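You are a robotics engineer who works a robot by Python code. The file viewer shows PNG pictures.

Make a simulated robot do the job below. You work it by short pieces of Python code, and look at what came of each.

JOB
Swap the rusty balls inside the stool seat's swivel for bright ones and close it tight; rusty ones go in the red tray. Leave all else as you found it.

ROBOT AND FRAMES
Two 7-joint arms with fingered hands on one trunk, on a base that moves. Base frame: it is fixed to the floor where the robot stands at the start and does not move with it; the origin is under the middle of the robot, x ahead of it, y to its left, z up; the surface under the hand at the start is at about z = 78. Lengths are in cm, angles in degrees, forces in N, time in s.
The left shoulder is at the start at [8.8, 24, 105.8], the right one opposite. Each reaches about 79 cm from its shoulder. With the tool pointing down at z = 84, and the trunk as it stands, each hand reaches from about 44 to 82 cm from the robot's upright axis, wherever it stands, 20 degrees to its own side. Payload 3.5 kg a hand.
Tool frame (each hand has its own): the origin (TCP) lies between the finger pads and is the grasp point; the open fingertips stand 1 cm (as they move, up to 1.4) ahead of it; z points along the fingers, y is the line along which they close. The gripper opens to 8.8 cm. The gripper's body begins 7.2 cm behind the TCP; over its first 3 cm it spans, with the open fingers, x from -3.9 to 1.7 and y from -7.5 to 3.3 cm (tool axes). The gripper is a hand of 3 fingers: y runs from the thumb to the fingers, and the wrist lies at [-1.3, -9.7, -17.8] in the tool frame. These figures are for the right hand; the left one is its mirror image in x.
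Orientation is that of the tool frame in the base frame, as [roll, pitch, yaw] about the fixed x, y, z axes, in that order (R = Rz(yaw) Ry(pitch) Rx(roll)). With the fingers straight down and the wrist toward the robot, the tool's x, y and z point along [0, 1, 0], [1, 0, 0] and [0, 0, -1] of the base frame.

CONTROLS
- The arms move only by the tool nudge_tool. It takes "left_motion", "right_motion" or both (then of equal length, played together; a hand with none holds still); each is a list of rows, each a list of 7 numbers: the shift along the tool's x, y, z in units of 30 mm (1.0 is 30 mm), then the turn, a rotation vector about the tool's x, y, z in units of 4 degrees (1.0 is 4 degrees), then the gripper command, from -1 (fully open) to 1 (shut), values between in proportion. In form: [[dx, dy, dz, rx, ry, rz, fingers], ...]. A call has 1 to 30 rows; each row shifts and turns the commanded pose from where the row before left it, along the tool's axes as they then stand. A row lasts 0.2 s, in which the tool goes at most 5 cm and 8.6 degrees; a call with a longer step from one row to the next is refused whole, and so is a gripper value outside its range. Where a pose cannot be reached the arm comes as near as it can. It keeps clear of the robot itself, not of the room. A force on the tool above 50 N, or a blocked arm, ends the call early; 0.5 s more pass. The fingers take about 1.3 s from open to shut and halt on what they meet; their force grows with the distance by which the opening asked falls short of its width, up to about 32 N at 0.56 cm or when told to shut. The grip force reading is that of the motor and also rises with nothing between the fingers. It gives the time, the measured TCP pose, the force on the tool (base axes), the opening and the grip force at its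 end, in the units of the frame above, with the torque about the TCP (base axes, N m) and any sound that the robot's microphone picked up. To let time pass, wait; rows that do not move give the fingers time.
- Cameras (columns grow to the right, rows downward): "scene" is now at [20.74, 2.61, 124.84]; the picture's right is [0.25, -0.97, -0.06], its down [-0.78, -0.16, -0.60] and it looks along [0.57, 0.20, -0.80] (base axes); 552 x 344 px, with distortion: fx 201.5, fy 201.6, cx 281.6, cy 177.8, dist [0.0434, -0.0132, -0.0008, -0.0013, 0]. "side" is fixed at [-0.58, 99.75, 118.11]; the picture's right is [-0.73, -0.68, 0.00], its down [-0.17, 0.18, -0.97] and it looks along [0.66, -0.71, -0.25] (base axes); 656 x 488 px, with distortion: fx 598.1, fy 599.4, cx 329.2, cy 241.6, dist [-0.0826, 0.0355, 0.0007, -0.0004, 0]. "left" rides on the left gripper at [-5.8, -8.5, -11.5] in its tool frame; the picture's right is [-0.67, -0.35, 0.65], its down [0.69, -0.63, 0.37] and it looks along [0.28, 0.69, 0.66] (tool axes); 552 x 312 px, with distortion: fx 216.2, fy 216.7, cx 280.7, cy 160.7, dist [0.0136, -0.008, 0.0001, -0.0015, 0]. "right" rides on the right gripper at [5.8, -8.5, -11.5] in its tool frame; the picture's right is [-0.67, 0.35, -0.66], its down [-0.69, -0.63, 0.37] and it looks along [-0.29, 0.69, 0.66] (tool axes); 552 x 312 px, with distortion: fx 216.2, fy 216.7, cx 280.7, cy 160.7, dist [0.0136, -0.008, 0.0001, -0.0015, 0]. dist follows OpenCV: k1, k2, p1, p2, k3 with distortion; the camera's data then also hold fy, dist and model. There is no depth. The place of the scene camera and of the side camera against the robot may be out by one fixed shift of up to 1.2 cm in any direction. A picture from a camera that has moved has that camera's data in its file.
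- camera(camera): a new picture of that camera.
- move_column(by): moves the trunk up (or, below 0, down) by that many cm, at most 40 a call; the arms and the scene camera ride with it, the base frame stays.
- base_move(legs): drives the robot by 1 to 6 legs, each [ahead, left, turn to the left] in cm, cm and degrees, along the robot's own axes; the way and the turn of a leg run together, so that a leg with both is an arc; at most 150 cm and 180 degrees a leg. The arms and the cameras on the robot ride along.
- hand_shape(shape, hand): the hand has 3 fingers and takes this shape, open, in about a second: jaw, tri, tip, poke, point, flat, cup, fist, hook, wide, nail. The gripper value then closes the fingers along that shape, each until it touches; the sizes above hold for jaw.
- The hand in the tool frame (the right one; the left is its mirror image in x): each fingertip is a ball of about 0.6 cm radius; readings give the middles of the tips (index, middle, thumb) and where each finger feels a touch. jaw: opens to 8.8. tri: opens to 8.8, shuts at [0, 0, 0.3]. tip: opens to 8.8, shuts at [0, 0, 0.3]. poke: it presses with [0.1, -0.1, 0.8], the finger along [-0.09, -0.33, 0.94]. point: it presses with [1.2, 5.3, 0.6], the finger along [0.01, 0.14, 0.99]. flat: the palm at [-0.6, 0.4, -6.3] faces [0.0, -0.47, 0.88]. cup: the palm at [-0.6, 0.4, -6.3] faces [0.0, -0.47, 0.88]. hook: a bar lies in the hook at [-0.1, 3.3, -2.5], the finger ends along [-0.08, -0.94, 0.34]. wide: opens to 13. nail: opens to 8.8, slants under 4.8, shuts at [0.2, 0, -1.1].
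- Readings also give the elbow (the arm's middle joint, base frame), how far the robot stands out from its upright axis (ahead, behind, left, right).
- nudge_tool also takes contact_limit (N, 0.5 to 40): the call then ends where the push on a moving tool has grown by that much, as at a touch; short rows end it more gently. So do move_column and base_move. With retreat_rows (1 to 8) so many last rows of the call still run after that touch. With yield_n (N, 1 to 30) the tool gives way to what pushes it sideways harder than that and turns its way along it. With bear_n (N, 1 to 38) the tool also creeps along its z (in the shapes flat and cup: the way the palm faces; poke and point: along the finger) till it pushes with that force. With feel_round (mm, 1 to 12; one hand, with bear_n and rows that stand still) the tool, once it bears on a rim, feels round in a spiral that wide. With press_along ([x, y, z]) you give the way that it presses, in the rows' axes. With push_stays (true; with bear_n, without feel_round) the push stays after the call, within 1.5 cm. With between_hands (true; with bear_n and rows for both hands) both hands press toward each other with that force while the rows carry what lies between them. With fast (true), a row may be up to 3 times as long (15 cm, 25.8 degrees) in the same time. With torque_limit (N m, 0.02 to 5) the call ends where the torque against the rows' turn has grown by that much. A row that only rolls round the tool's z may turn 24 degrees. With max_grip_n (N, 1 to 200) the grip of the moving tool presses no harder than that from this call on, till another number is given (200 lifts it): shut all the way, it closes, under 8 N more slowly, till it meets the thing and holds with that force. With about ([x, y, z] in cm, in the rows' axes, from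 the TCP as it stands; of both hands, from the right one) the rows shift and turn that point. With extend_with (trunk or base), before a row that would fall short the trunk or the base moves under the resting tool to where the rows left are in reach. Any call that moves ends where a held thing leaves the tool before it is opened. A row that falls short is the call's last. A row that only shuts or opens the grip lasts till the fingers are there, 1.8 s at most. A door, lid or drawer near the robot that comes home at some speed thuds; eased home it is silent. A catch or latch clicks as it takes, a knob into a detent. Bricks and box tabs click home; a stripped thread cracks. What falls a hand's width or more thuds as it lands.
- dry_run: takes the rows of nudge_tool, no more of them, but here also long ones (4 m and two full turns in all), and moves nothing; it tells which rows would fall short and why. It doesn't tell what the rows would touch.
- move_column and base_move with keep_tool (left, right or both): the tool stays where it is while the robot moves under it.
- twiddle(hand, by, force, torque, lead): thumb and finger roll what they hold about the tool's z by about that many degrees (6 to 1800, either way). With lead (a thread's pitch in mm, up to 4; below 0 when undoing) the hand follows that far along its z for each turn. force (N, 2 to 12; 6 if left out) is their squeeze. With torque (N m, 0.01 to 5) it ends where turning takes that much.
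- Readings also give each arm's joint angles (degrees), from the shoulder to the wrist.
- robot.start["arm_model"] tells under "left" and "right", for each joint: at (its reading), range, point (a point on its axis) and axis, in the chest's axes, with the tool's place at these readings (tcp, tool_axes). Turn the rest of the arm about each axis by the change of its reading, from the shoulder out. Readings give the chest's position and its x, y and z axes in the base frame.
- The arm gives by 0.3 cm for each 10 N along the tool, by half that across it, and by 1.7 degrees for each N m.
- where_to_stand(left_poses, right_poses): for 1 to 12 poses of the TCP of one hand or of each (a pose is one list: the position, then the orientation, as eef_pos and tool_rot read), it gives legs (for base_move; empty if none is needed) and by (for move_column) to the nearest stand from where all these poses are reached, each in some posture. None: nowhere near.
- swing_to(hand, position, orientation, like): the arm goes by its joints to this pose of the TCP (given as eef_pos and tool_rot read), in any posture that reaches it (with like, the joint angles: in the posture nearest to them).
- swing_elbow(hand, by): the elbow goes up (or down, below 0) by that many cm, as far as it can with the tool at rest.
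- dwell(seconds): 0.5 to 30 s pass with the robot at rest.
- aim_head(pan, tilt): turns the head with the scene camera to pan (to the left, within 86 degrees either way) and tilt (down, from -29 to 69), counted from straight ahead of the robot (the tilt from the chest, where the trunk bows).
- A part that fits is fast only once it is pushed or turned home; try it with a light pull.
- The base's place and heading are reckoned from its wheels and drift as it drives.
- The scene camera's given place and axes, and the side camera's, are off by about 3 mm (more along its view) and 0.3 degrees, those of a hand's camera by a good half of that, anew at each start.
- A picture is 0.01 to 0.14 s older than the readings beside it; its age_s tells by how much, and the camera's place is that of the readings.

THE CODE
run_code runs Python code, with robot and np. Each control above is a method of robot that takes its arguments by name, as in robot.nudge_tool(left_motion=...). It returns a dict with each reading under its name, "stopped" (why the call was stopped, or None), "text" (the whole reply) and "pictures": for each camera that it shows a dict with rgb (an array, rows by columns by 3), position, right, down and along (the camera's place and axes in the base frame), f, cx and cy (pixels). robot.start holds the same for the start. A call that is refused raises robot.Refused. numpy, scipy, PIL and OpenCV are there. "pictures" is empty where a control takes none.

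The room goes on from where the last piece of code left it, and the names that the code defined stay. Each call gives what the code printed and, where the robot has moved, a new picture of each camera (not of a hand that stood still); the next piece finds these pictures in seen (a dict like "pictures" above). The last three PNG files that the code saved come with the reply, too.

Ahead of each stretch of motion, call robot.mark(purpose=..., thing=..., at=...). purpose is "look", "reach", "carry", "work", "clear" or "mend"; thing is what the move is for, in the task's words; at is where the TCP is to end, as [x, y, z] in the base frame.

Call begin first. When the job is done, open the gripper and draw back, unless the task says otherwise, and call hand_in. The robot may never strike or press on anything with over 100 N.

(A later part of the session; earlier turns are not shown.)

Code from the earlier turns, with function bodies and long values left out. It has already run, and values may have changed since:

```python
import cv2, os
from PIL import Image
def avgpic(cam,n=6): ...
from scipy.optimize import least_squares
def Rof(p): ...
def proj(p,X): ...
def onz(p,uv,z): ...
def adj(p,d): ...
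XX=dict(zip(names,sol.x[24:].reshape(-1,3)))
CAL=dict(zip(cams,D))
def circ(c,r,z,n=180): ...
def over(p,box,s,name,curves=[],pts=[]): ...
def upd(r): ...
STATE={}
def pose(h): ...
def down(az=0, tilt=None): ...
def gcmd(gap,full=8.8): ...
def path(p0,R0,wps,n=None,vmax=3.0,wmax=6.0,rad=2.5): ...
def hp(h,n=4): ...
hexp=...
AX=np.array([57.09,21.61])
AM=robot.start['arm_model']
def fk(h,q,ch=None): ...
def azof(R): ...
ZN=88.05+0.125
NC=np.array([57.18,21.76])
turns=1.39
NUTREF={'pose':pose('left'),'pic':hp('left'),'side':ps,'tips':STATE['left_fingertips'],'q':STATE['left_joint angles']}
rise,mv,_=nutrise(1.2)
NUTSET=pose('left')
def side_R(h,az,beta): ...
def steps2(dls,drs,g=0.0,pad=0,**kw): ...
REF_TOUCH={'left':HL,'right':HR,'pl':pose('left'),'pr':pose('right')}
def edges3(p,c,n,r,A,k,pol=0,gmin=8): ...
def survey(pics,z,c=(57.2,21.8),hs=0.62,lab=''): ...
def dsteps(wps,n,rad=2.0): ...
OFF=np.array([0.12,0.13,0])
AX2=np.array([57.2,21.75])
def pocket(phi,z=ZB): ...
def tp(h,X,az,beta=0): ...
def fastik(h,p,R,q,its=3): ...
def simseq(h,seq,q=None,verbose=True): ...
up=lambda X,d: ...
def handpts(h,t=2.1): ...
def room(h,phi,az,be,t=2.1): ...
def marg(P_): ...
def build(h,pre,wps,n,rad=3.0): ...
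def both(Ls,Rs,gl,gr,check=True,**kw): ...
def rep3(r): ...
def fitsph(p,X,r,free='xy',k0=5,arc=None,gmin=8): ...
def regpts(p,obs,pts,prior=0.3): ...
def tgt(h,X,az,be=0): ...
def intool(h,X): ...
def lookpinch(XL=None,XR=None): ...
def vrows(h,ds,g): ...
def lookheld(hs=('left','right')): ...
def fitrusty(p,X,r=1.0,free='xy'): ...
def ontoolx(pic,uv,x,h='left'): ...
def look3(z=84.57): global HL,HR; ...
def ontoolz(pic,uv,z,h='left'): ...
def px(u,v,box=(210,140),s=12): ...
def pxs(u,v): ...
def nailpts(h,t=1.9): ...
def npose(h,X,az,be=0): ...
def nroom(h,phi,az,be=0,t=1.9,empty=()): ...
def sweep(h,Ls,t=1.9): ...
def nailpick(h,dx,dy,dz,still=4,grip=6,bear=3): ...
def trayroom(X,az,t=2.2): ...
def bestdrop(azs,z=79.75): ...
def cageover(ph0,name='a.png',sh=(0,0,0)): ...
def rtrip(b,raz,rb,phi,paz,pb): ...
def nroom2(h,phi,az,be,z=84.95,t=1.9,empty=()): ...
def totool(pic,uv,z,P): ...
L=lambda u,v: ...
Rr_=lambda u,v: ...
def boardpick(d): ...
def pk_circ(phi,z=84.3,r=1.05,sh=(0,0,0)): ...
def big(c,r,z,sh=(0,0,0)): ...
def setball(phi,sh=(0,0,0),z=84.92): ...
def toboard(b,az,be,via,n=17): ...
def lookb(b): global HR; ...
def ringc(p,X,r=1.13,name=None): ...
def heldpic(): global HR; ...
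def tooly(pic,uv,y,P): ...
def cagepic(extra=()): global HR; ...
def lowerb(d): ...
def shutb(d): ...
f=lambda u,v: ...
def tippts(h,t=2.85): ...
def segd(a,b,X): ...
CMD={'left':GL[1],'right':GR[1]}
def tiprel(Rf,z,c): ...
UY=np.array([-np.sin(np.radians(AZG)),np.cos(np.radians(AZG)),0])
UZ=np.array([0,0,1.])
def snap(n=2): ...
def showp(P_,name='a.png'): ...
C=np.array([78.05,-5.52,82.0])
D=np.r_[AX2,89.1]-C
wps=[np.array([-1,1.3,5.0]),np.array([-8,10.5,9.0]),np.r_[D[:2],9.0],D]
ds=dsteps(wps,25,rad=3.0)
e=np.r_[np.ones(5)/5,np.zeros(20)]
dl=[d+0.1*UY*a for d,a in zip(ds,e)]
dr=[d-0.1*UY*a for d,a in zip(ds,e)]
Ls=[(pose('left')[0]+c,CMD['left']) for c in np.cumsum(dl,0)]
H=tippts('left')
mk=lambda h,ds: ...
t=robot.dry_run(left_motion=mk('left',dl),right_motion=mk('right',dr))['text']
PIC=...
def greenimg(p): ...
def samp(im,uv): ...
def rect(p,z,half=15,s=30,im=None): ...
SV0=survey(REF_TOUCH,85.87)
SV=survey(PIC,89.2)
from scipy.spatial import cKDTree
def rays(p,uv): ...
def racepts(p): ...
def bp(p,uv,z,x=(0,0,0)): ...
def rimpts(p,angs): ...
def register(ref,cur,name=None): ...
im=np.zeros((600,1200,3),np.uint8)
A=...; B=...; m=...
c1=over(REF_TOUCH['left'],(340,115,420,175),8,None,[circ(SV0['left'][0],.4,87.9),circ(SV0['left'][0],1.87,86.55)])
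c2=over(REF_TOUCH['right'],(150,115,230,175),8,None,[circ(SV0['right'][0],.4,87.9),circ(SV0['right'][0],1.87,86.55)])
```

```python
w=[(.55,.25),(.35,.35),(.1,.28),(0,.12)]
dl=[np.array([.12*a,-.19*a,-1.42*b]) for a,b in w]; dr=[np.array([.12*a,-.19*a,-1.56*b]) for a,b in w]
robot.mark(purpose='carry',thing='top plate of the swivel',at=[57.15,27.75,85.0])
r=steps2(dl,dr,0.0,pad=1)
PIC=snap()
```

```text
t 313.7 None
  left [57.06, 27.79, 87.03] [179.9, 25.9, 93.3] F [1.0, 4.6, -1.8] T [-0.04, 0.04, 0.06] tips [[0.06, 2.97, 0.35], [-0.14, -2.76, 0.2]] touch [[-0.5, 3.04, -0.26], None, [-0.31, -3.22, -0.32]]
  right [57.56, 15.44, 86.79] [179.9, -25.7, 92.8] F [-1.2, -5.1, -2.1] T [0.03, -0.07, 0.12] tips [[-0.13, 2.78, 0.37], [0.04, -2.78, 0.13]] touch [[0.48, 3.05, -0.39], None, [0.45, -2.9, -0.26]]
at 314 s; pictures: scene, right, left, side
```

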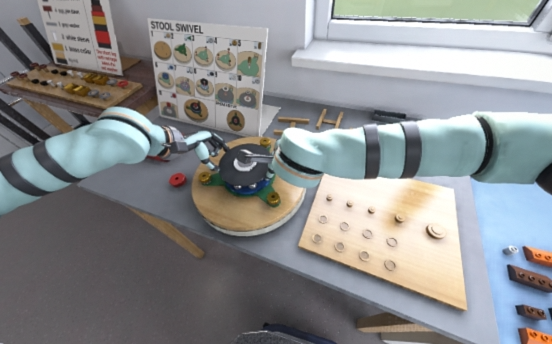

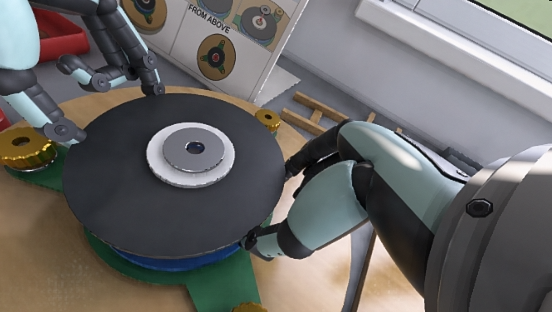

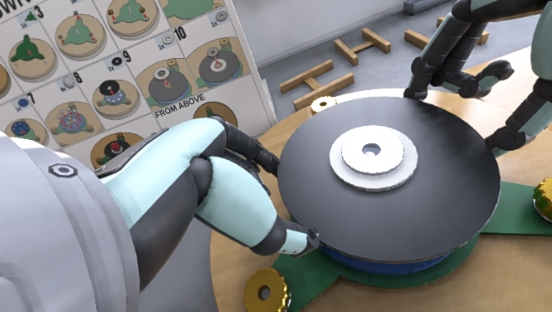

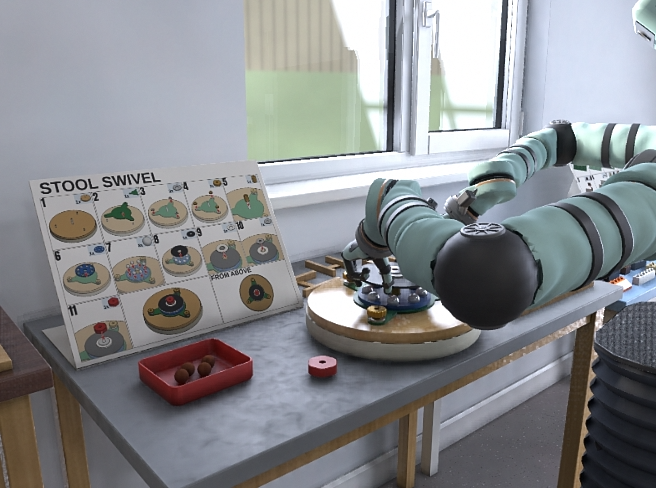

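```python
def offs(PIC,z):
    SV=survey(PIC,z); o=[]
    for h in('left','right'):
        x,n,m,sd,A,B=register(REF_TOUCH[h],PIC[h]); c=SV[h][0][:3]+x[:3]; a=c-SV0[h][0][:3]; b=c[:2]+SV[h][2][:2]-SV0[h][0][:2]; o.append(np.r_[a,b])
        print(h,n,round(m,3),'plate',a.round(2),'steel',b.round(2))
    print('mean',np.mean(o,0).round(2)); return SV
def centres(PIC,name='a.png'):
    Image.fromarray(np.hstack([over(PIC['left'],(330,115,415,195),7,None),over(PIC['right'],(148,115,238,195),7,None)])).save(name)
SV=offs(PIC,87.7); tiprel(PIC,87.7,AX2); centres(PIC)
```

```text
left centre [57.323 21.531 87.726] slope deg [1.2 1.1] res 0.13 white [-0.055  0.012  2.69 ] steel [-0.    -0.088  1.87 ]
 right centre [57.014 21.795 87.631] slope deg [1.9 0.3] res 0.11 white [ 0.054 -0.002  2.686] steel [ 0.1   -0.069  1.9  ]
left 103 0.011 plate [ 0.04 -0.06  1.93] steel [ 0.04 -0.15]
right 170 0.01 plate [-0.08 -0.01  1.87] steel [ 0.02 -0.07]
mean [-0.02 -0.03  1.9   0.03 -0.11]
  left [57.32 21.53 87.73] [(6.79, -1.13), (6.7, -1.02)]
  right [57.01 21.79 87.63] [(6.94, -1.18), (6.75, -1.01)]
at 314 s; pictures: a.png
```

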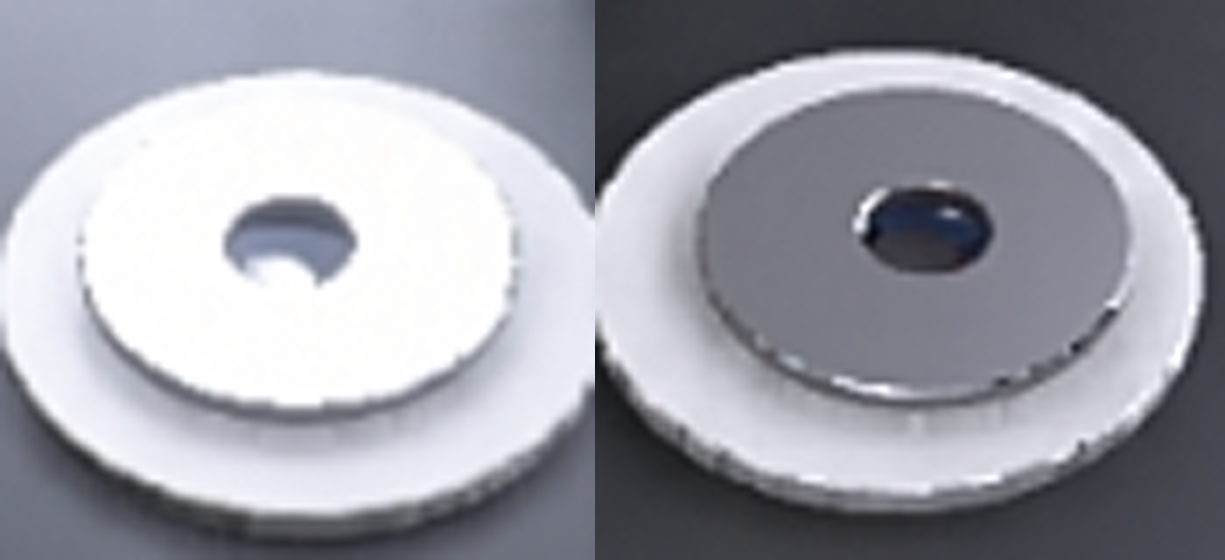

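```python
st=[np.array(v) for v in([0,.09,-.1],[0,0,-.15],[0,0,-.22],[0,0,-.25],[0,0,-.16])]
dl=[s+[0,0,-.015] for s in st]; dr=[s+[0,0,.01] for s in st]
r=steps2(dl,dr,0.0,pad=1)
PIC=snap(); centres(PIC)
```

```text
t 315.4 None
  left [57.19, 27.73, 85.83] [179.9, 25.9, 93.2] F [0.3, 5.1, -0.1] T [-0.03, 0.03, 0.05] tips [[0.05, 2.9, 0.3], [0.21, -2.72, 0.2]] touch [[-0.37, 2.99, -0.31], None, [-0.16, -3.06, -0.38]]
  right [57.45, 15.75, 85.84] [179.9, -25.7, 92.7] F [-1.1, -5.0, -1.9] T [-0.02, -0.01, 0.11] tips [[-0.04, 2.78, 0.36], [0.03, -2.83, 0.33]] touch [[0.56, 3.03, -0.47], None, [0.45, -2.93, -0.16]]
at 315 s; pictures: scene, right, left, side, a.png
```

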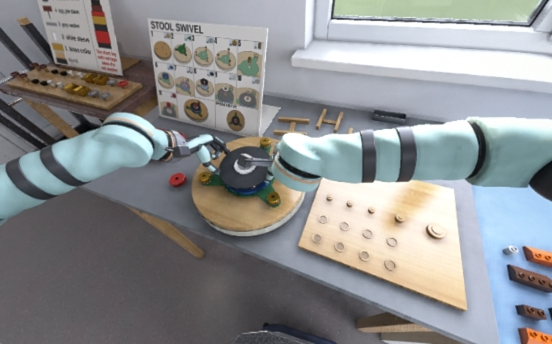

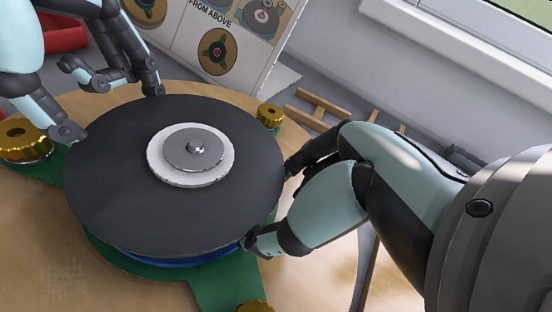

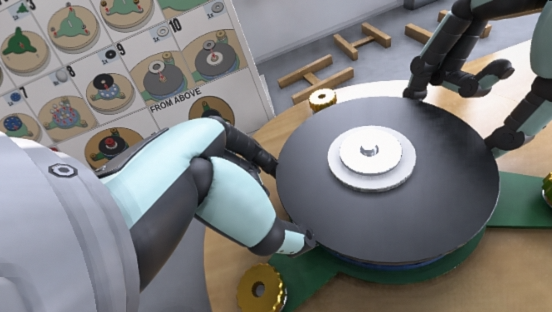

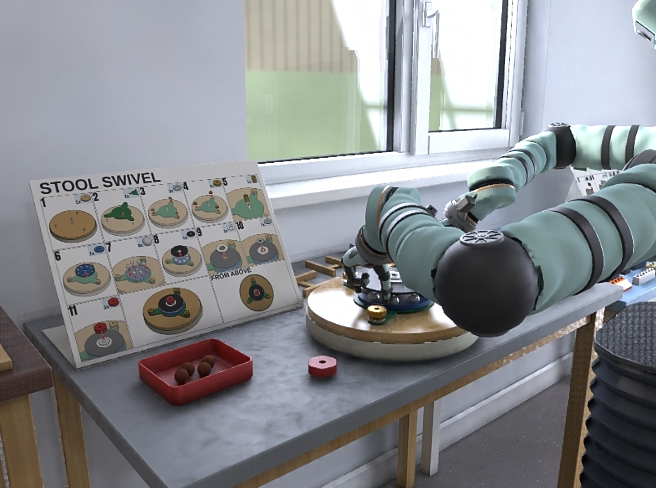

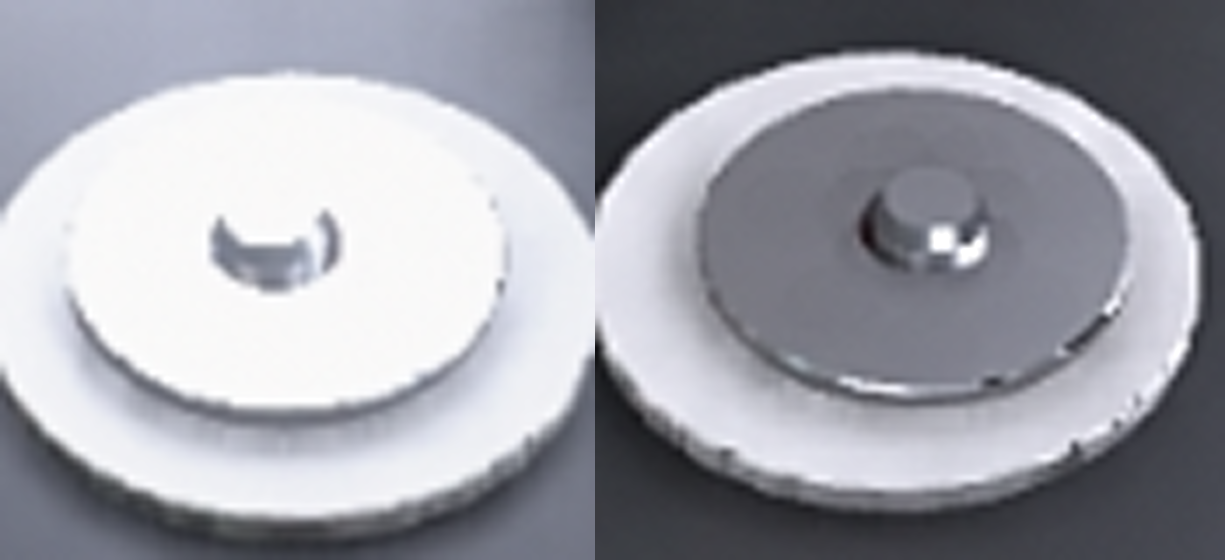

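```python
SV=offs(PIC,86.9); tiprel(PIC,86.9,AX2)
```

```text
left centre [57.182 21.8   86.848] slope deg [0.9 0.6] res 0.14 white [-0.042  0.015  2.691] steel [-0.001 -0.067  1.859]
 right centre [56.968 21.904 86.84 ] slope deg [1.6 0. ] res 0.10 white [0.052 0.009 2.684] steel [ 0.111 -0.061  1.904]
left 101 0.006 plate [0.02 0.07 0.93] steel [ 0.02 -0.  ]
right 157 0.009 plate [-0.12  0.14  0.94] steel [-0.01  0.07]
mean [-0.05  0.1   0.93  0.01  0.04]
  left [57.18 21.8  86.85] [(6.59, -1.4), (6.29, -1.31)]
  right [56.97 21.9  86.84] [(6.74, -1.35), (6.58, -1.21)]
at 315 s; pictures: none, as the robot has not moved
```

```python
st=[np.array(v) for v in([.04,-.09,-.03],[0,0,-.15],[0,0,-.2],[0,0,-.2])]
r=steps2(st,st,0.0,pad=3)
PIC=snap(); centres(PIC)
```

```text
t 317.2 None
  left [57.08, 27.63, 85.39] [179.8, 25.9, 93.1] F [0.08, 3.41, -0.04] T [0.0, -0.03, -0.01] tips [[0.02, 2.79, 0.25], [0.21, -2.72, 0.2]] touch [[-0.18, 2.93, -0.21], None, [0.02, -2.95, -0.32]]
  right [57.7, 15.87, 85.3] [180.0, -25.8, 92.6] F [0.17, -3.42, -2.16] T [0.01, -0.01, 0.02] tips [[-0.04, 2.78, 0.36], [0.06, -2.76, 0.33]] touch [[0.28, 2.97, -0.19], None, [0.44, -2.91, -0.22]]
at 317 s; pictures: scene, right, left, side, a.png
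```

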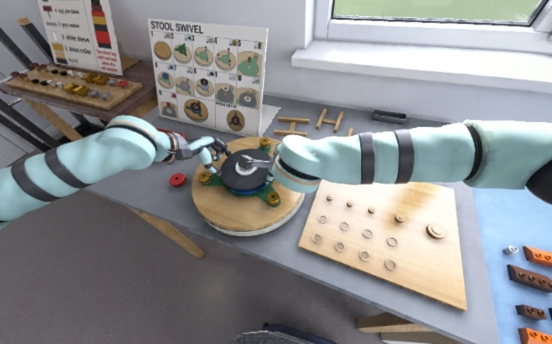

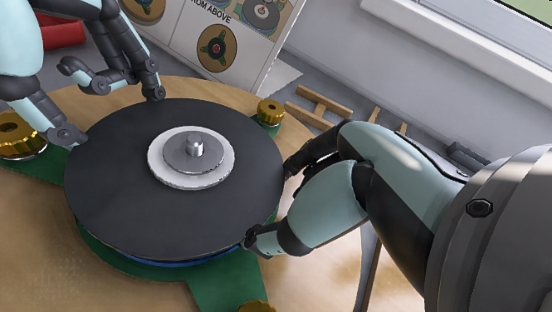

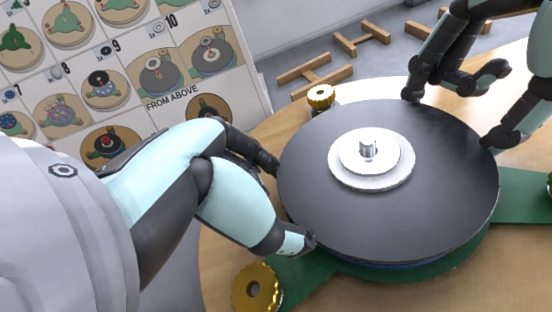

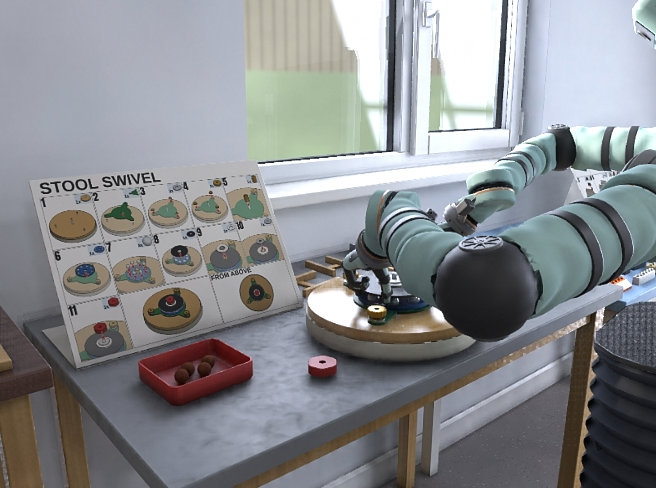

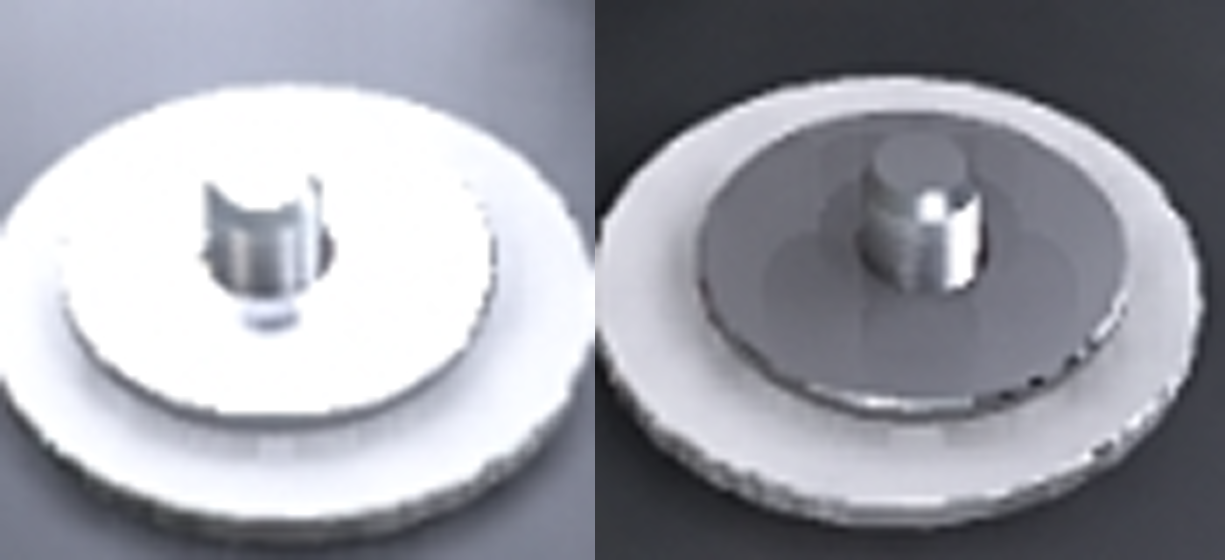

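```python
SV=offs(PIC,86.3); tiprel(PIC,86.3,AX2); print([(STATE[h+'_finger_gap'],STATE[h+'_grasp_force']) for h in('left','right')])
```

```text
left centre [57.29  21.492 86.049] slope deg [-0.6  0.4] res 0.12 white [-0.038  0.023  2.693] steel [-0.016  0.002  1.849]
 right centre [57.176 21.883 86.012] slope deg [ 0.2 -0.2] res 0.12 white [0.062 0.021 2.68 ] steel [ 0.094 -0.014  1.906]
left 106 0.006 plate [ 0.09 -0.02  0.21] steel [ 0.08 -0.02]
right 155 0.01 plate [-0.05  0.04  0.21] steel [0.04 0.03]
mean [0.02 0.01 0.21 0.06 0.  ]
  left [57.29 21.49 86.05] [(6.69, -0.94), (6.57, -1.02)]
  right [57.18 21.88 86.01] [(6.64, -1.01), (6.43, -0.99)]
[(4.25, 0.2), (4.4, 0.0)]
at 317 s; pictures: none, as the robot has not moved
```

```python
Sd=adj(avgpic('side',3),CAL['side'])
c1=over(PIC['right'],(0,85,110,185),6,None); c2=over(PIC['left'],(225,205,335,305),6,None)
Image.fromarray(np.hstack([c1,c2])).save('a.png')
over(Sd,(330,245,450,335),9,'b.png')
p,R=pose('left'); H=tippts('left',2.8); X=p+R.apply(H[:,:3]); c=XX['yleft']+OFF
dd=np.hypot(np.clip(np.linalg.norm(X[:,:2]-c[:2],axis=1)-1.65,0,None),np.clip(X[:,2]-85.25,0,None))-H[:,3]; print(dd.min(),H[dd.argmin()])
```

```text
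1.6460908140041273 [ 0.    -3.544 -1.45   0.775]
at 317 s; pictures: a.png, b.png
```

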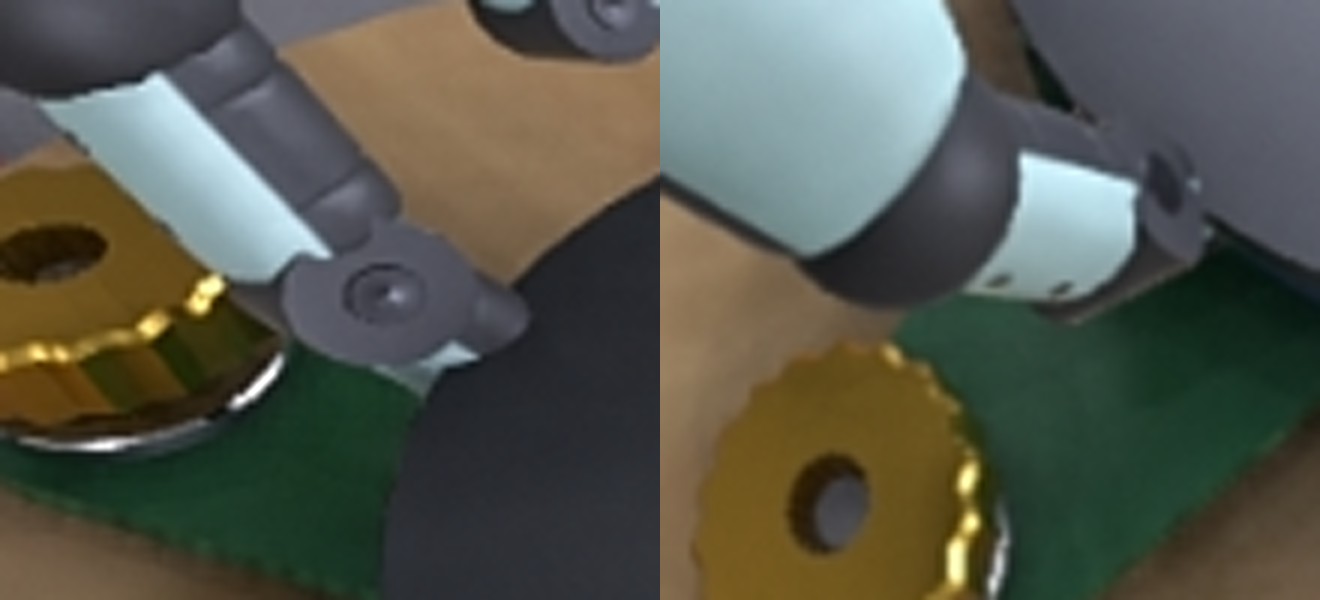

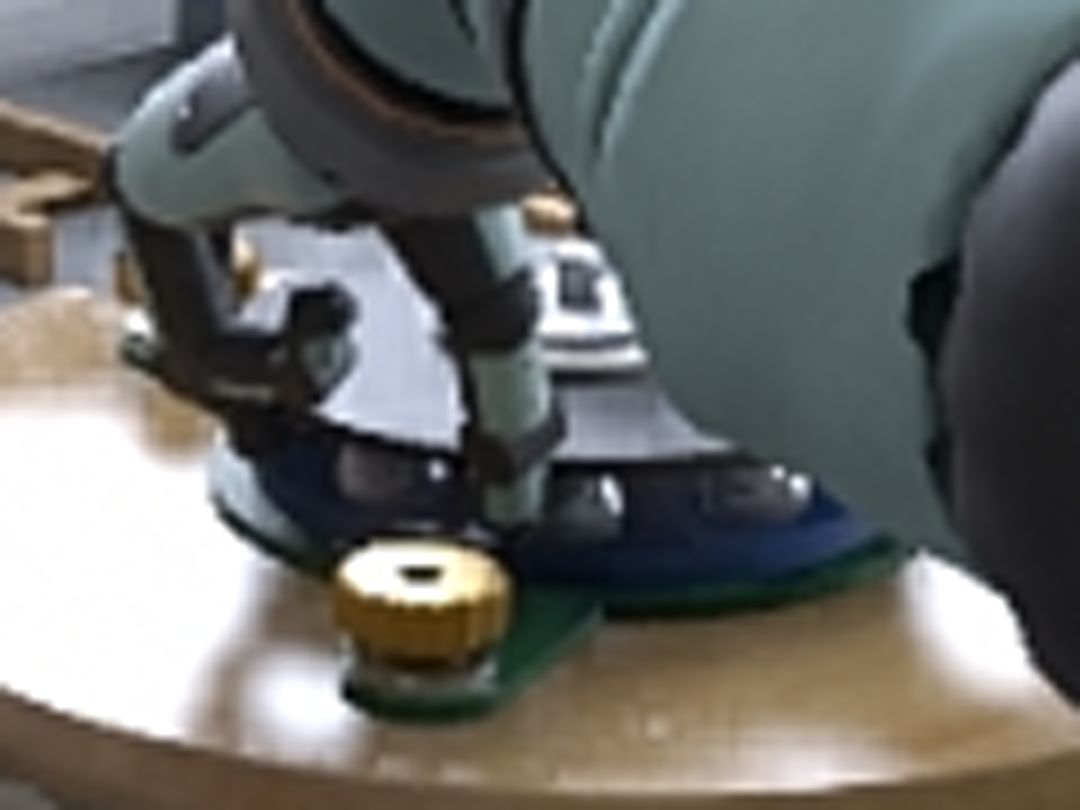

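```python
w=[(.08,.12),(.15,.1),(.25,0),(.35,0),(.3,0)]
dl=[UY*a-UZ*b for a,b in w]; dr=[-UY*a-UZ*b for a,b in w]
robot.mark(purpose='clear',thing='top plate of the swivel',at=[57.0,28.7,85.2])
r=steps2(dl,dr,0.0,pad=1)
PIC=snap(4); centres(PIC)
SV=offs(PIC,85.9); tiprel(PIC,85.9,AX2); print([(STATE[h+'_finger_gap'],STATE[h+'_grasp_force']) for h in('left','right')])
centres(REF_TOUCH,'b.png')
```

```text
t 319.4 None
  left [56.95, 28.5, 85.22] [179.9, 26.0, 93.0] F [0.1, 0.5, 0.0] T [0.0, 0.01, 0.02] tips [[0.02, 2.79, 0.25], [0.02, -2.79, 0.2]] touch None
  right [57.57, 14.63, 85.25] [180.0, -25.9, 92.6] F [0.6, -1.5, 0.4] T [0.01, -0.02, -0.03] tips [[-0.04, 2.78, 0.36], [0.1, -3.0, 0.28]] touch None
 left centre [57.308 21.61  85.92 ] slope deg [-0.4  0.6] res 0.14 white [-0.054  0.02   2.689] steel [-0.01  -0.015  1.865]
 right centre [57.14  21.759 85.788] slope deg [ 0.1 -0.1] res 0.14 white [0.051 0.028 2.682] steel [0.143 0.133 1.892]
left 110 0.008 plate [ 0.14 -0.13 -0.09] steel [ 0.13 -0.15]
right 179 0.011 plate [-0.01 -0.02 -0.01] steel [0.13 0.12]
mean [ 0.07 -0.08 -0.05  0.13 -0.02]
  left [57.31 21.61 85.92] [(7.33, -1.02), (7.32, -1.07)]
  right [57.14 21.76 85.79] [(7.59, -0.83), (7.51, -0.82)]
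[(4.38, 0.0), (4.4, 0.0)]
at 319 s; pictures: scene, right, left, side, a.png, b.png
```

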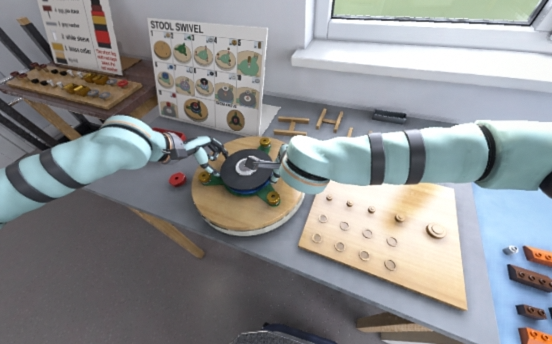

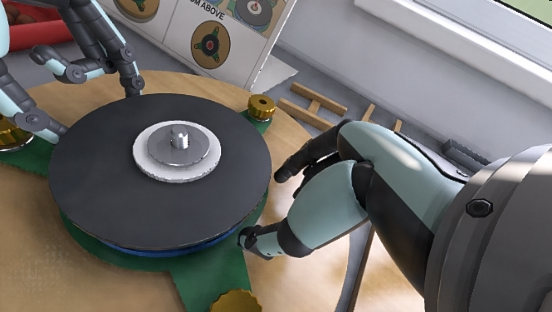

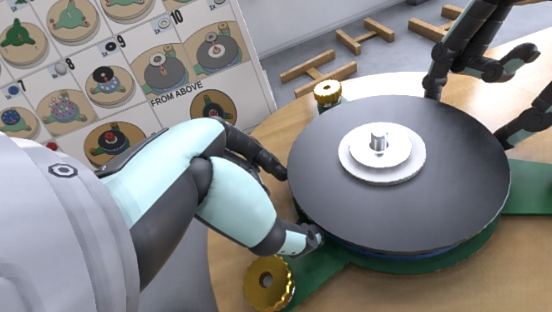

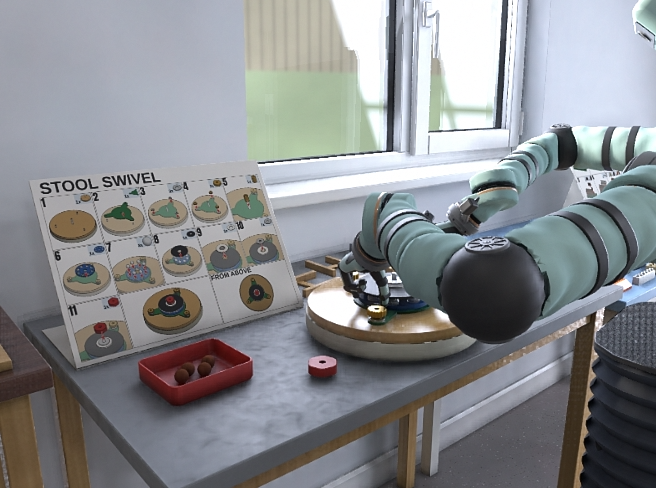

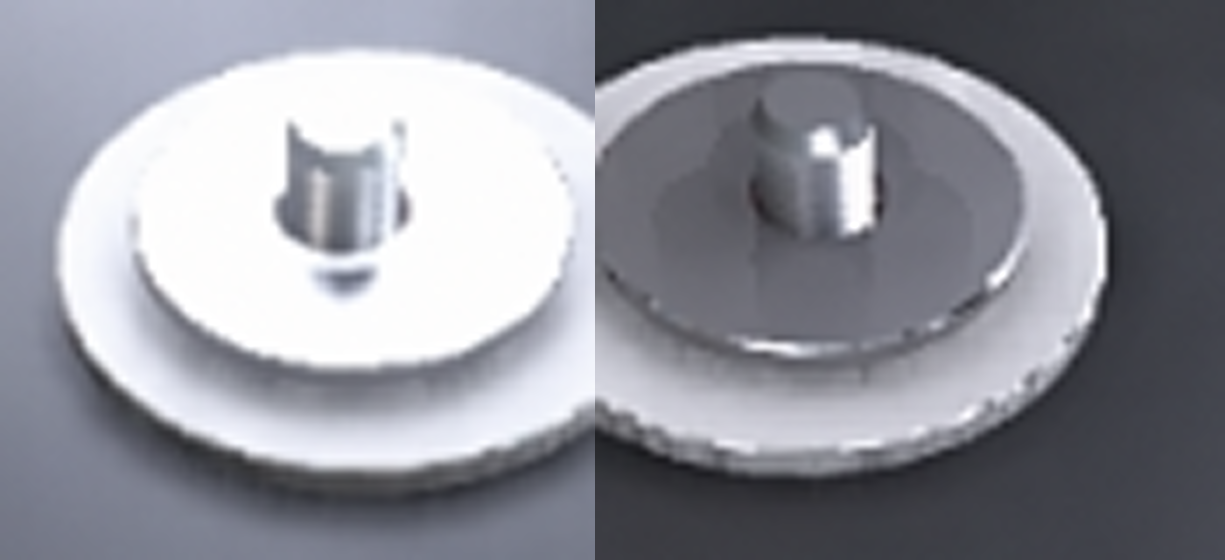

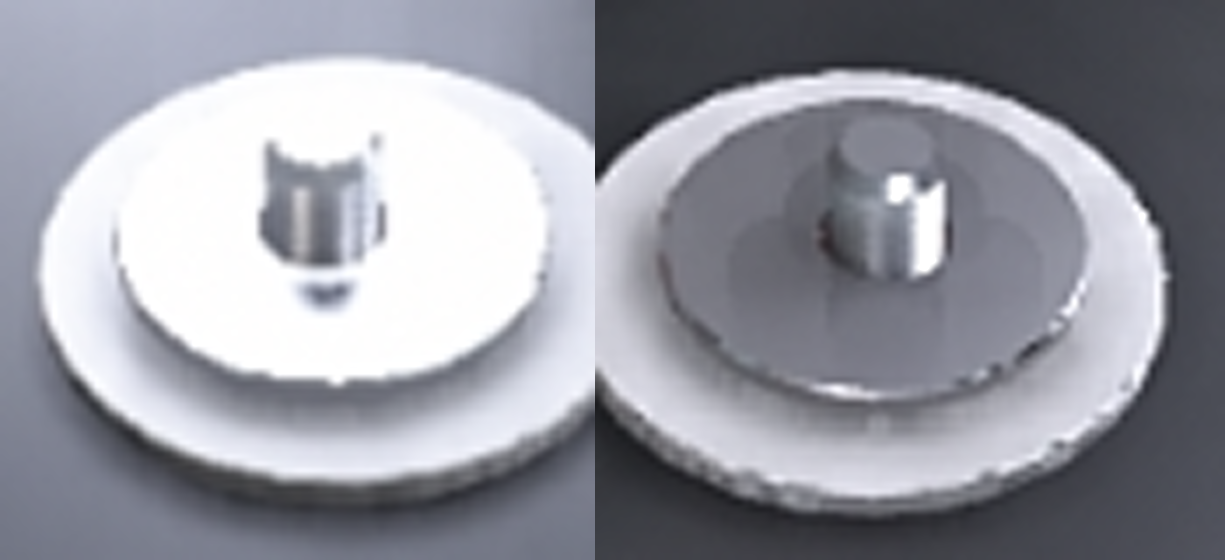

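```python
print(NUTREF,NUTSET,NC,ZN,turns,rise)
pl,Rl=pose('left')
seq=[('nut',[(up(pl,5),Rl),(np.array([54,43.1,86]),down(-2)),(np.array([54,43.1,79.4]),down(-2))]),('stud',[(np.array([54,43.1,91]),down(0)),(np.r_[AX2,90.5],down(20))])]
w,q=simseq('left',seq)
for a in(30,40,50,58):
    w,q1=simseq('left',[('x',[(np.r_[AX2,88.5],down(a))])],q=q,verbose=False); print(a,round(w),q1.round(0))
q1=q
for a in(-30,-90,-120,-130,-140,-150,-160):
    w,q1=simseq('left',[('x',[(np.r_[AX2,88.5],down(a))])],q=q1,verbose=False); print(a,round(w),q1.round(0),fk('left',q1)[2][3].round(0))
```

```text
{'pose': (array([57.21, 21.89, 89.08]), Rotation.from_matrix(array([[-0.848,  0.53 ,  0.005],
                            [ 0.53 ,  0.848, -0.005],
                            [-0.007, -0.002, -1.   ]]))), 'pic': {'position': array([ 57.626,  11.546, 100.944]), 'right': array([ 0.385, -0.655, -0.65 ]), 'down': array([-0.914, -0.172, -0.367]), 'along': array([ 0.129,  0.736, -0.665]), 'f': 216.2, 'cx': 280.7, 'cy': 160.7, 'fy': 216.7, 'dist': array([ 0.014, -0.008,  0.   , -0.002,  0.   ]), 'model': 'radial', 'age_s': 0.021, 'rgb': array([[[151, 154, 162],
        [137, 140, 149],
        [130, 133, 142],
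        ...,
        [ 53,  55,  64],
        [ 34,  35,  42],
        [ 35,  37,  42]],

       [[155, 158, 165],
        [153, 156, 164],
        [144, 147, 156],
        ...,
        [128, 126, 132],
        [128, 126, 129],
        [128, 125, 127]],

       [[155, 158, 165],
        [156, 158, 166],
        [154, 157, 165],
        ...,
        [146, 137, 132],
        [152, 142, 134],
        [156, 145, 135]],

       ...,

       [[113, 109, 112],
        [113, 110, 113],
        [112, 109, 111],
        ...,
        [223, 186, 142],
        [224, 187, 144],
        [223, 186, 143]],

       [[111, 108, 111],
        [111, 108, 111],
        [111, 108, 111],
        ...,
        [224, 187, 144],
        [223, 186, 143],
        [223, 186, 143]],

       [[112, 108, 112],
        [111, 108, 111],
        [111, 108, 111],
        ...,
        [223, 186, 144],
        [224, 187, 144],
        [223, 186, 143]]], shape=(312, 552, 3), dtype=uint8), 'sd': np.float32(5.6814585)}, 'side': {'position': array([ -0.455,  99.706, 117.903]), 'right': array([-0.734, -0.679, -0.001]), 'down': array([-0.168,  0.183, -0.969]), 'along': array([ 0.658, -0.711, -0.248]), 'f': 598.1, 'cx': 329.2, 'cy': 241.6, 'fy': 599.4, 'dist': array([-0.083,  0.035,  0.001, -0.   ,  0.   ]), 'model': 'radial', 'age_s': 0.08, 'rgb': array([[[167, 169, 180],
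        [165, 169, 178],
        [166, 170, 179],
        ...,
        [179, 184, 201],
        [178, 184, 200],
        [176, 183, 199]],

       [[167, 170, 180],
        [168, 170, 180],
        [167, 171, 180],
        ...,
        [179, 185, 202],
        [178, 185, 200],
        [176, 182, 197]],

       [[166, 169, 180],
        [166, 169, 179],
        [167, 169, 179],
        ...,
        [179, 185, 202],
        [177, 184, 199],
        [175, 182, 196]],

       ...,

       [[ 91,  72,  49],
        [ 90,  72,  49],
        [ 87,  70,  48],
        ...,
        [ 38,  42,  50],
        [ 38,  42,  50],
        [ 35,  39,  48]],

       [[ 92,  74,  51],
        [ 90,  72,  49],
        [ 89,  71,  50],
        ...,
        [ 36,  39,  47],
        [ 41,  44,  52],
        [ 38,  41,  50]],

       [[ 92,  73,  50],
        [ 90,  72,  49],
        [ 88,  69,  48],
        ...,
        [ 25,  27,  34],
        [ 36,  40,  47],
        [ 37,  42,  51]]], shape=(488, 656, 3), dtype=uint8), 'sd': np.float32(0.4115135)}, 'tips': [[-0.08, 2.22, 0.3], [0.68, -0.17, -4.88], [-0.08, -2.26, 0.28]], 'q': [100.8, 58.9, -81.7, 103.7, 110.8, -127.6, 168.5]} (array([53.93, 43.05, 79.37]), Rotation.from_matrix(array([[ 0.03 ,  1.   , -0.002],
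                            [ 1.   , -0.03 ,  0.   ],
                            [ 0.   , -0.002, -1.   ]]))) [57.18 21.76] 88.175 4.39 1.21730563168727
  nut      [  2.  87.  -2. 114.  75. -53.  47.] margin 21 (j4) elbow [ 18.  54. 104.] low 101
  stud     [-26. 158.  34. 122.  89. -53. 126.] margin -11 (j2) elbow [ 33.  35. 128.] low 104
30 -17 [-28. 164.  33. 120.  92. -56. 138.]
40 -22 [-28. 169.  33. 118. 101. -59. 144.]
50 -26 [-28. 173.  32. 114. 110. -62. 148.]
58 -29 [-28. 176.  32. 111. 118. -65. 151.]
-30 -10 [-29. 148.  27. 118.  88. -13.  50.] [ 32.  40. 125.]
-90 -4 [-70. 141.  75.  91. 162. -63. -57.] [ 34.  44. 115.]
-120 -10 [-73. 151.  79.  76. 174. -92. -73.] [ 38.  41. 114.]
-130 -13 [ -74.  154.   80.   72.  177. -101.  -77.] [ 39.  40. 113.]
-140 -15 [ -74.  157.   80.   68.  179. -109.  -80.] [ 40.  38. 113.]
-150 -17 [ -73.  160.   80.   65.  181. -117.  -84.] [ 41.  37. 113.]
-160 -18 [ -73.  163.   80.   63.  182. -125.  -87.] [ 41.  36. 112.]
at 319 s; pictures: none, as the robot has not moved
```

```python
rgL=np.array(AM['left']['range'])
def azrange(q,X,h='left'):
    out=[]
    for sgn in(1,-1):
        q1=q.copy(); a=azof(fk(h,q)[1]); 
        for i in range(60):
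            q2=fastik(h,X,down(a+4*sgn),q1,4); e=np.linalg.norm(fk(h,q2)[0]-X)
            if np.minimum(q2-rgL[:,0],rgL[:,1]-q2).min()<3 or e>0.1: break
            q1=q2; a+=4*sgn
        out.append((round(a),q1.round(0)))
    return out
for dx in(0,7):
    pl,Rl=pose('left'); sh=np.array([dx,0,0.])
    print('--- base back',dx)
    seq=[('nut',[(up(pl,3)+[0,2,0]+sh*.5,Rl),(np.array([54,43.1,86])+sh,down(-2)),(np.array([54,43.1,79.4])+sh,down(-2))]),('stud',[(np.array([54,41,88])+sh,down(0)),(np.r_[AX2,90.5]+sh,down(10))])]
    w,q=simseq('left',seq)
    for seed in([100.8,58.9,-81.7,103.7,110.8,-127.6,168.5],[70,60,-55,129,87,-126,138],[55,69,-41,119,73,-93,90]):
        q=np.array(seed,float); p_,R_=fk('left',q)[:2]
        for P_ in path(p_,R_,[(np.r_[AX2,88.5]+sh,down(0))],vmax=1,wmax=3): q=fastik('left',P_[0],P_[1],q)
        print(q.round(0),azrange(q,np.r_[AX2,88.5]+sh))
```

```text
--- base back 0
  nut      [  2.  88.  -3. 115.  75. -52.  48.] margin 22 (j4) elbow [ 18.  54. 104.] low 101
  stud     [  67.   70.  -42.  130.   91. -115.  116.] margin 13 (j4) elbow [ 36.  47. 103.] low 103
[ 78.  79. -62. 130.  81. -88. 101.] [(44, array([  95.,   67.,  -78.,  124.,  105., -126.,  166.])), (-128, array([  79.,   64.,  -56.,   86.,  160., -113.,  -51.]))]
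[  61.   71.  -40.  129.   84. -102.   99.] [(40, array([  82.,   65.,  -62.,  125.,  106., -137.,  164.])), (-132, array([  71.,   57.,  -41.,   84.,  161., -130.,  -40.]))]
[  61.   71.  -40.  129.   83. -102.   99.] [(40, array([  82.,   65.,  -63.,  125.,  106., -136.,  164.])), (-132, array([  72.,   57.,  -41.,   84.,  161., -130.,  -40.]))]
--- base back 7
  nut      [ 26.  80. -18. 101.  79. -60.  42.] margin 23 (j4) elbow [ 24.  53. 100.] low 100
  stud     [  69.   62.  -41.  113.   85. -111.  103.] margin 29 (j4) elbow [ 39.  44. 101.] low 100
[ 79.  71. -61. 114.  81. -85.  90.] [(56, array([  97.,   58.,  -80.,  103.,  108., -127.,  166.])), (-124, array([  83.,   52.,  -54.,   62.,  160., -124.,  -50.]))]
[ 65.  64. -41. 113.  81. -99.  88.] [(52, array([  86.,   56.,  -64.,  104.,  106., -139.,  165.])), (-128, array([  80.,   47.,  -42.,   60.,  159., -138.,  -42.]))]
[ 66.  64. -41. 113.  81. -99.  88.] [(52, array([  86.,   56.,  -64.,  104.,  106., -139.,  165.])), (-128, array([  80.,   47.,  -42.,   60.,  159., -138.,  -43.]))]
at 319 s; pictures: none, as the robot has not moved
```

```python
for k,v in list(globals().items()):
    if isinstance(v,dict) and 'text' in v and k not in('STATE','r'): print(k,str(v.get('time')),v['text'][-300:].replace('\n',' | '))
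HRn=PIC['right']; Pn=PIC['pr']
def camat(h,p,R):
    ref=PIC[h]; p0,R0=PIC['pl' if h=='left' else 'pr']; Q=R*R0.inv(); o=dict(ref); o['position']=p+Q.apply(ref['position']-p0)
    for k in('right','down','along'): o[k]=Q.apply(ref[k])
    return o
pr,Rr=pose('right')
for X,az,be in(([52,0,83.5],30,35),([52,-2,84],35,40),([54,0,83.5],20,40),([50,0,84],40,30),([55,-2,83.5],20,45)):
    X=np.array(X,float); R=side_R('right',az,be); c=camat('right',X,R); d=np.r_[AX2,88]-c['position']
    w,q=simseq('right',[('p',[(pr+[0,-2,3],Rr),(X+[7,0,0],R)])],verbose=False)
    print(X,az,be,proj(c,np.r_[AX2,88]).round(0),'cam',c['position'].round(0),'dist %.0f elev %.0f'%(np.linalg.norm(d),np.degrees(np.arcsin(-d[2]/np.linalg.norm(d)))),round(w),q.round(0))
```

```text
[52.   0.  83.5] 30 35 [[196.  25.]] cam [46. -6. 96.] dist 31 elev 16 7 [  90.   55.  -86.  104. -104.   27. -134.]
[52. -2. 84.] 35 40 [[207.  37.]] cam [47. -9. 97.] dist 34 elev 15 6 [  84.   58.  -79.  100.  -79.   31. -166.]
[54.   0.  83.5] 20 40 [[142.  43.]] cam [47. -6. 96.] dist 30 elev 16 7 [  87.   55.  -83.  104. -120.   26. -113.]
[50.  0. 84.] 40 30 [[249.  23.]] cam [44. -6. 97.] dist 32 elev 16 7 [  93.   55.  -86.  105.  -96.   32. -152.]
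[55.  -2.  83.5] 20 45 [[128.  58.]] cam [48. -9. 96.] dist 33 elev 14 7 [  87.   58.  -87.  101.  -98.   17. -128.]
at 319 s; pictures: none, as the robot has not moved
```

```python
pl,Rl=pose('left'); pr,Rr=pose('right')
Ls=build('left',[[0,0.15,.8]],[(pl+[0.3,0.6,3.6],Rl),(np.array([59.5,37,88.6]),side_R('left',0,10)),(np.array([61,43.1,86.0]),down(-2))],11,rad=2.5)
Rs=build('right',[[0,-0.15,.8]],[(pr+[0.3,-1.2,2.4],Rr),(np.array([60,5,86.5]),side_R('right',14,36)),(np.array([61,0,83.8]),side_R('right',20,40))],11,rad=2.5)
def sweep2(h,S,t=2.9):
    H=tippts(h,t); out=[]
    for p_,R_ in S:
        X=p_+R_.apply(H[:,:3]); cyl=lambda c,r,z:np.min(np.hypot(np.clip(np.linalg.norm(X[:,:2]-c[:2],axis=1)-r,0,None),np.clip(X[:,2]-z,0,None))-H[:,3])
        out.append(round(float(min([cyl(AX2,6.55,85.87),cyl(AX2,14.6,83.1)]+[cyl(XX[k]+OFF,1.65,85.25) for k in('yfar','yleft','yright')])),1))
    return out
print(sweep2('left',Ls),sweep2('right',Rs))
robot.mark(purpose='reach',thing='red nut of the swivel',at=[53.9,43.05,79.4])
r=both(Ls,Rs,[0]*4+[gcmd(5.6)]*(len(Ls)-4),0.0)
if r:
    r=upd(robot.base_move(legs=[[-7,0,0]])); rep3(r); print(r['robot x, y, heading'],STATE['left_joint angles'])
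    HL=hp('left',4); Image.fromarray(cv2.resize(HL['rgb'],None,fx=2,fy=2,interpolation=cv2.INTER_CUBIC)).save('a.png')
```

```text
[0.2, 0.4, 1.6, 2.7, 2.7, 3.1, 4.2, 4.4, 4.6, 5.4, 6.3, 6.7] [0.5, 0.9, 1.9, 3.2, 3.2, 3.0, 2.8, 3.1, 3.9, 4.9, 5.9, 6.4]
t 322.9 None
  left [61.13, 43.13, 86.01] az -2 F [0.2, -0.6, -1.3] gap 5.27 grip 0.0 tips [[0.06, 3.39, 0.36], [0.02, -3.46, 0.23]] touch None
  right [60.97, 0.04, 83.9] az 20 F [-0.7, 0.6, 0.1] gap 4.4 grip 0.0 tips [[-0.04, 2.78, 0.36], [0.1, -3.0, 0.28]] touch None
t 324.5 None
  left [54.38, 43.14, 86.03] az -2 F [0.3, -0.8, 0.6] gap 5.27 grip 0.1 tips [[0.06, 3.39, 0.36], [0.02, -3.46, 0.23]] touch None
  right [54.07, -0.06, 83.65] az 20 F [0.6, -0.6, -1.0] gap 4.4 grip 0.0 tips [[-0.04, 2.78, 0.36], [0.1, -3.0, 0.28]] touch None
[-0.14, 0.16, -0.4] [29.4, 87.6, -15.3, 104.0, 89.8, -64.6, 43.7]
at 325 s; pictures: scene, right, left, side, a.png
```

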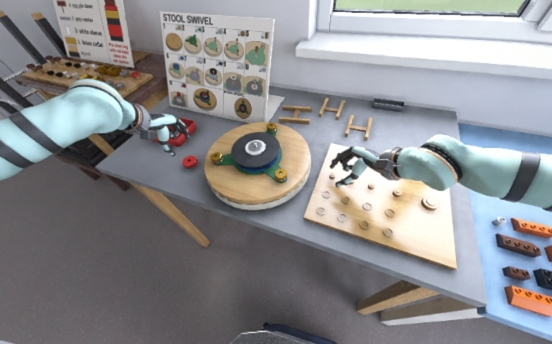

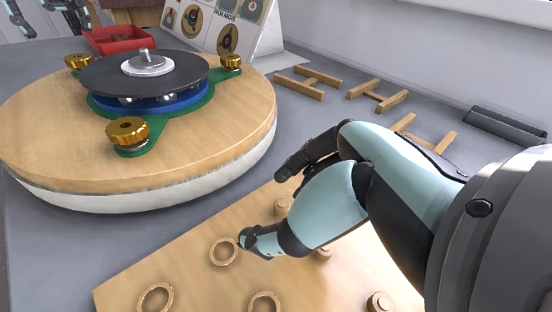

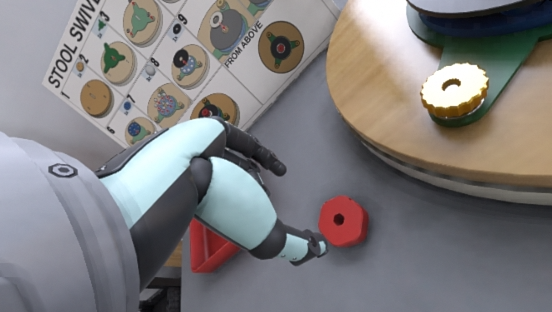

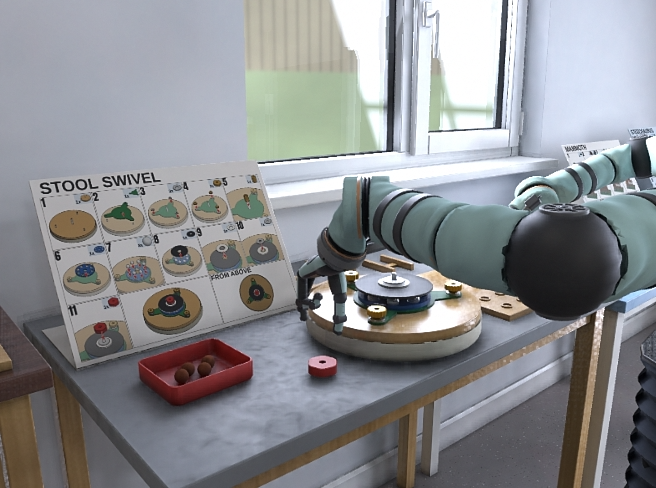

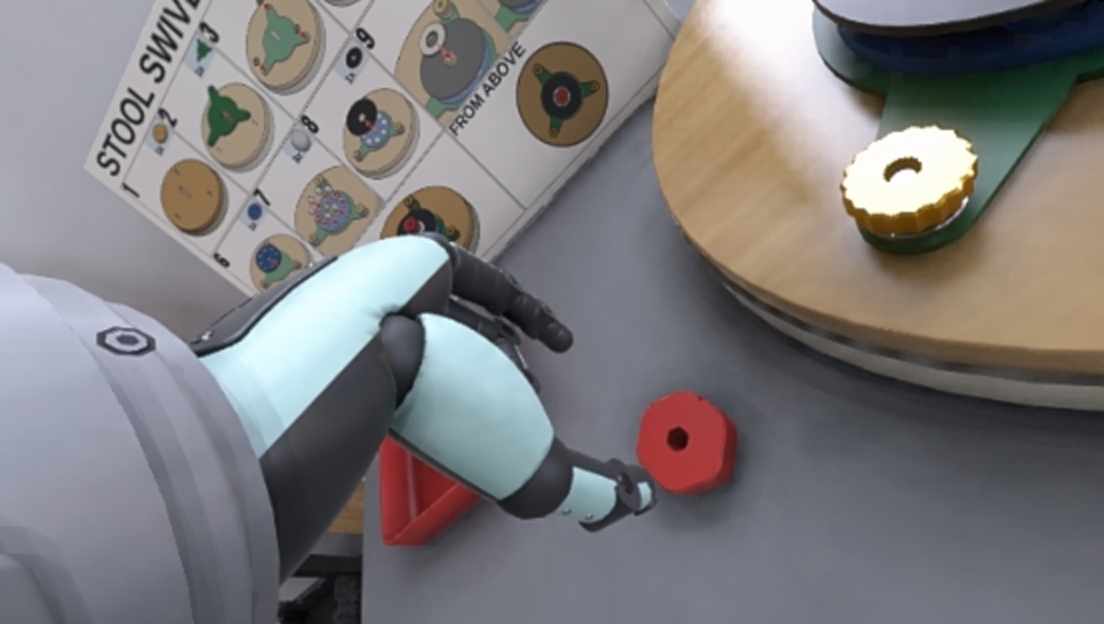

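```python
def rectat(p,c,z,half=3.5,s=100):
    g=np.arange(-half,half,1/s); Y,X=np.meshgrid(c[1]-g,c[0]-g); P3=np.c_[X.ravel(),Y.ravel(),np.full(X.size,z)]
    uv=proj(p,P3).astype(np.float32).reshape(len(g),len(g),2); o=cv2.remap(p['rgb'],uv[...,0],uv[...,1],cv2.INTER_CUBIC).copy()
    for k in range(-3,4):
        v=int((half+k)*s); cv2.line(o,(v,0),(v,12),(255,255,0),1); cv2.line(o,(0,v),(12,v),(255,255,0),1)
    cv2.drawMarker(o,(int(half*s),)*2,(0,255,0),cv2.MARKER_CROSS,20,1); return o
HL=hp('left',6); HR=hp('right',6); RB0=HR
Xn=onz(HL,np.array([338.7,218.7]),80.1); print(Xn)
Image.fromarray(rectat(HL,Xn,80.1)).save('a.png')
print('yleft by left cam',onz(HL,np.array([451.0,84.6]),85.25),XX['yleft'])
over(HR,(100,30,200,100),10,'b.png',[circ(AX,.4,87.9),circ(AX,1.87,86.55),circ(AX,2.68,86.25)])
Sa=adj(avgpic('scene',4),CAL['scene']); over(Sa,(170,110,310,200),8,'c.png',[circ(AX,6.55,85.87),circ(Xn,2.2,80.1)]+[circ(XX[k],1.6,85.25) for k in('yfar','yleft','yright')])
print(AX, hexp if not hasattr(hexp,'shape') else hexp.round(2))
```

```text
[53.888 42.682 80.1  ]
yleft by left cam [53.002 31.691 85.25 ] [52.84  31.495 85.25 ]
[57.09 21.61] [[59.02 22.6  88.56]
 [57.18 23.82 88.56]
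 [55.22 22.83 88.56]
 [55.08 20.64 88.56]
 [56.92 19.42 88.56]
 [58.88 20.41 88.56]
 [59.02 22.6  88.56]]
at 325 s; pictures: a.png, b.png, c.png
```

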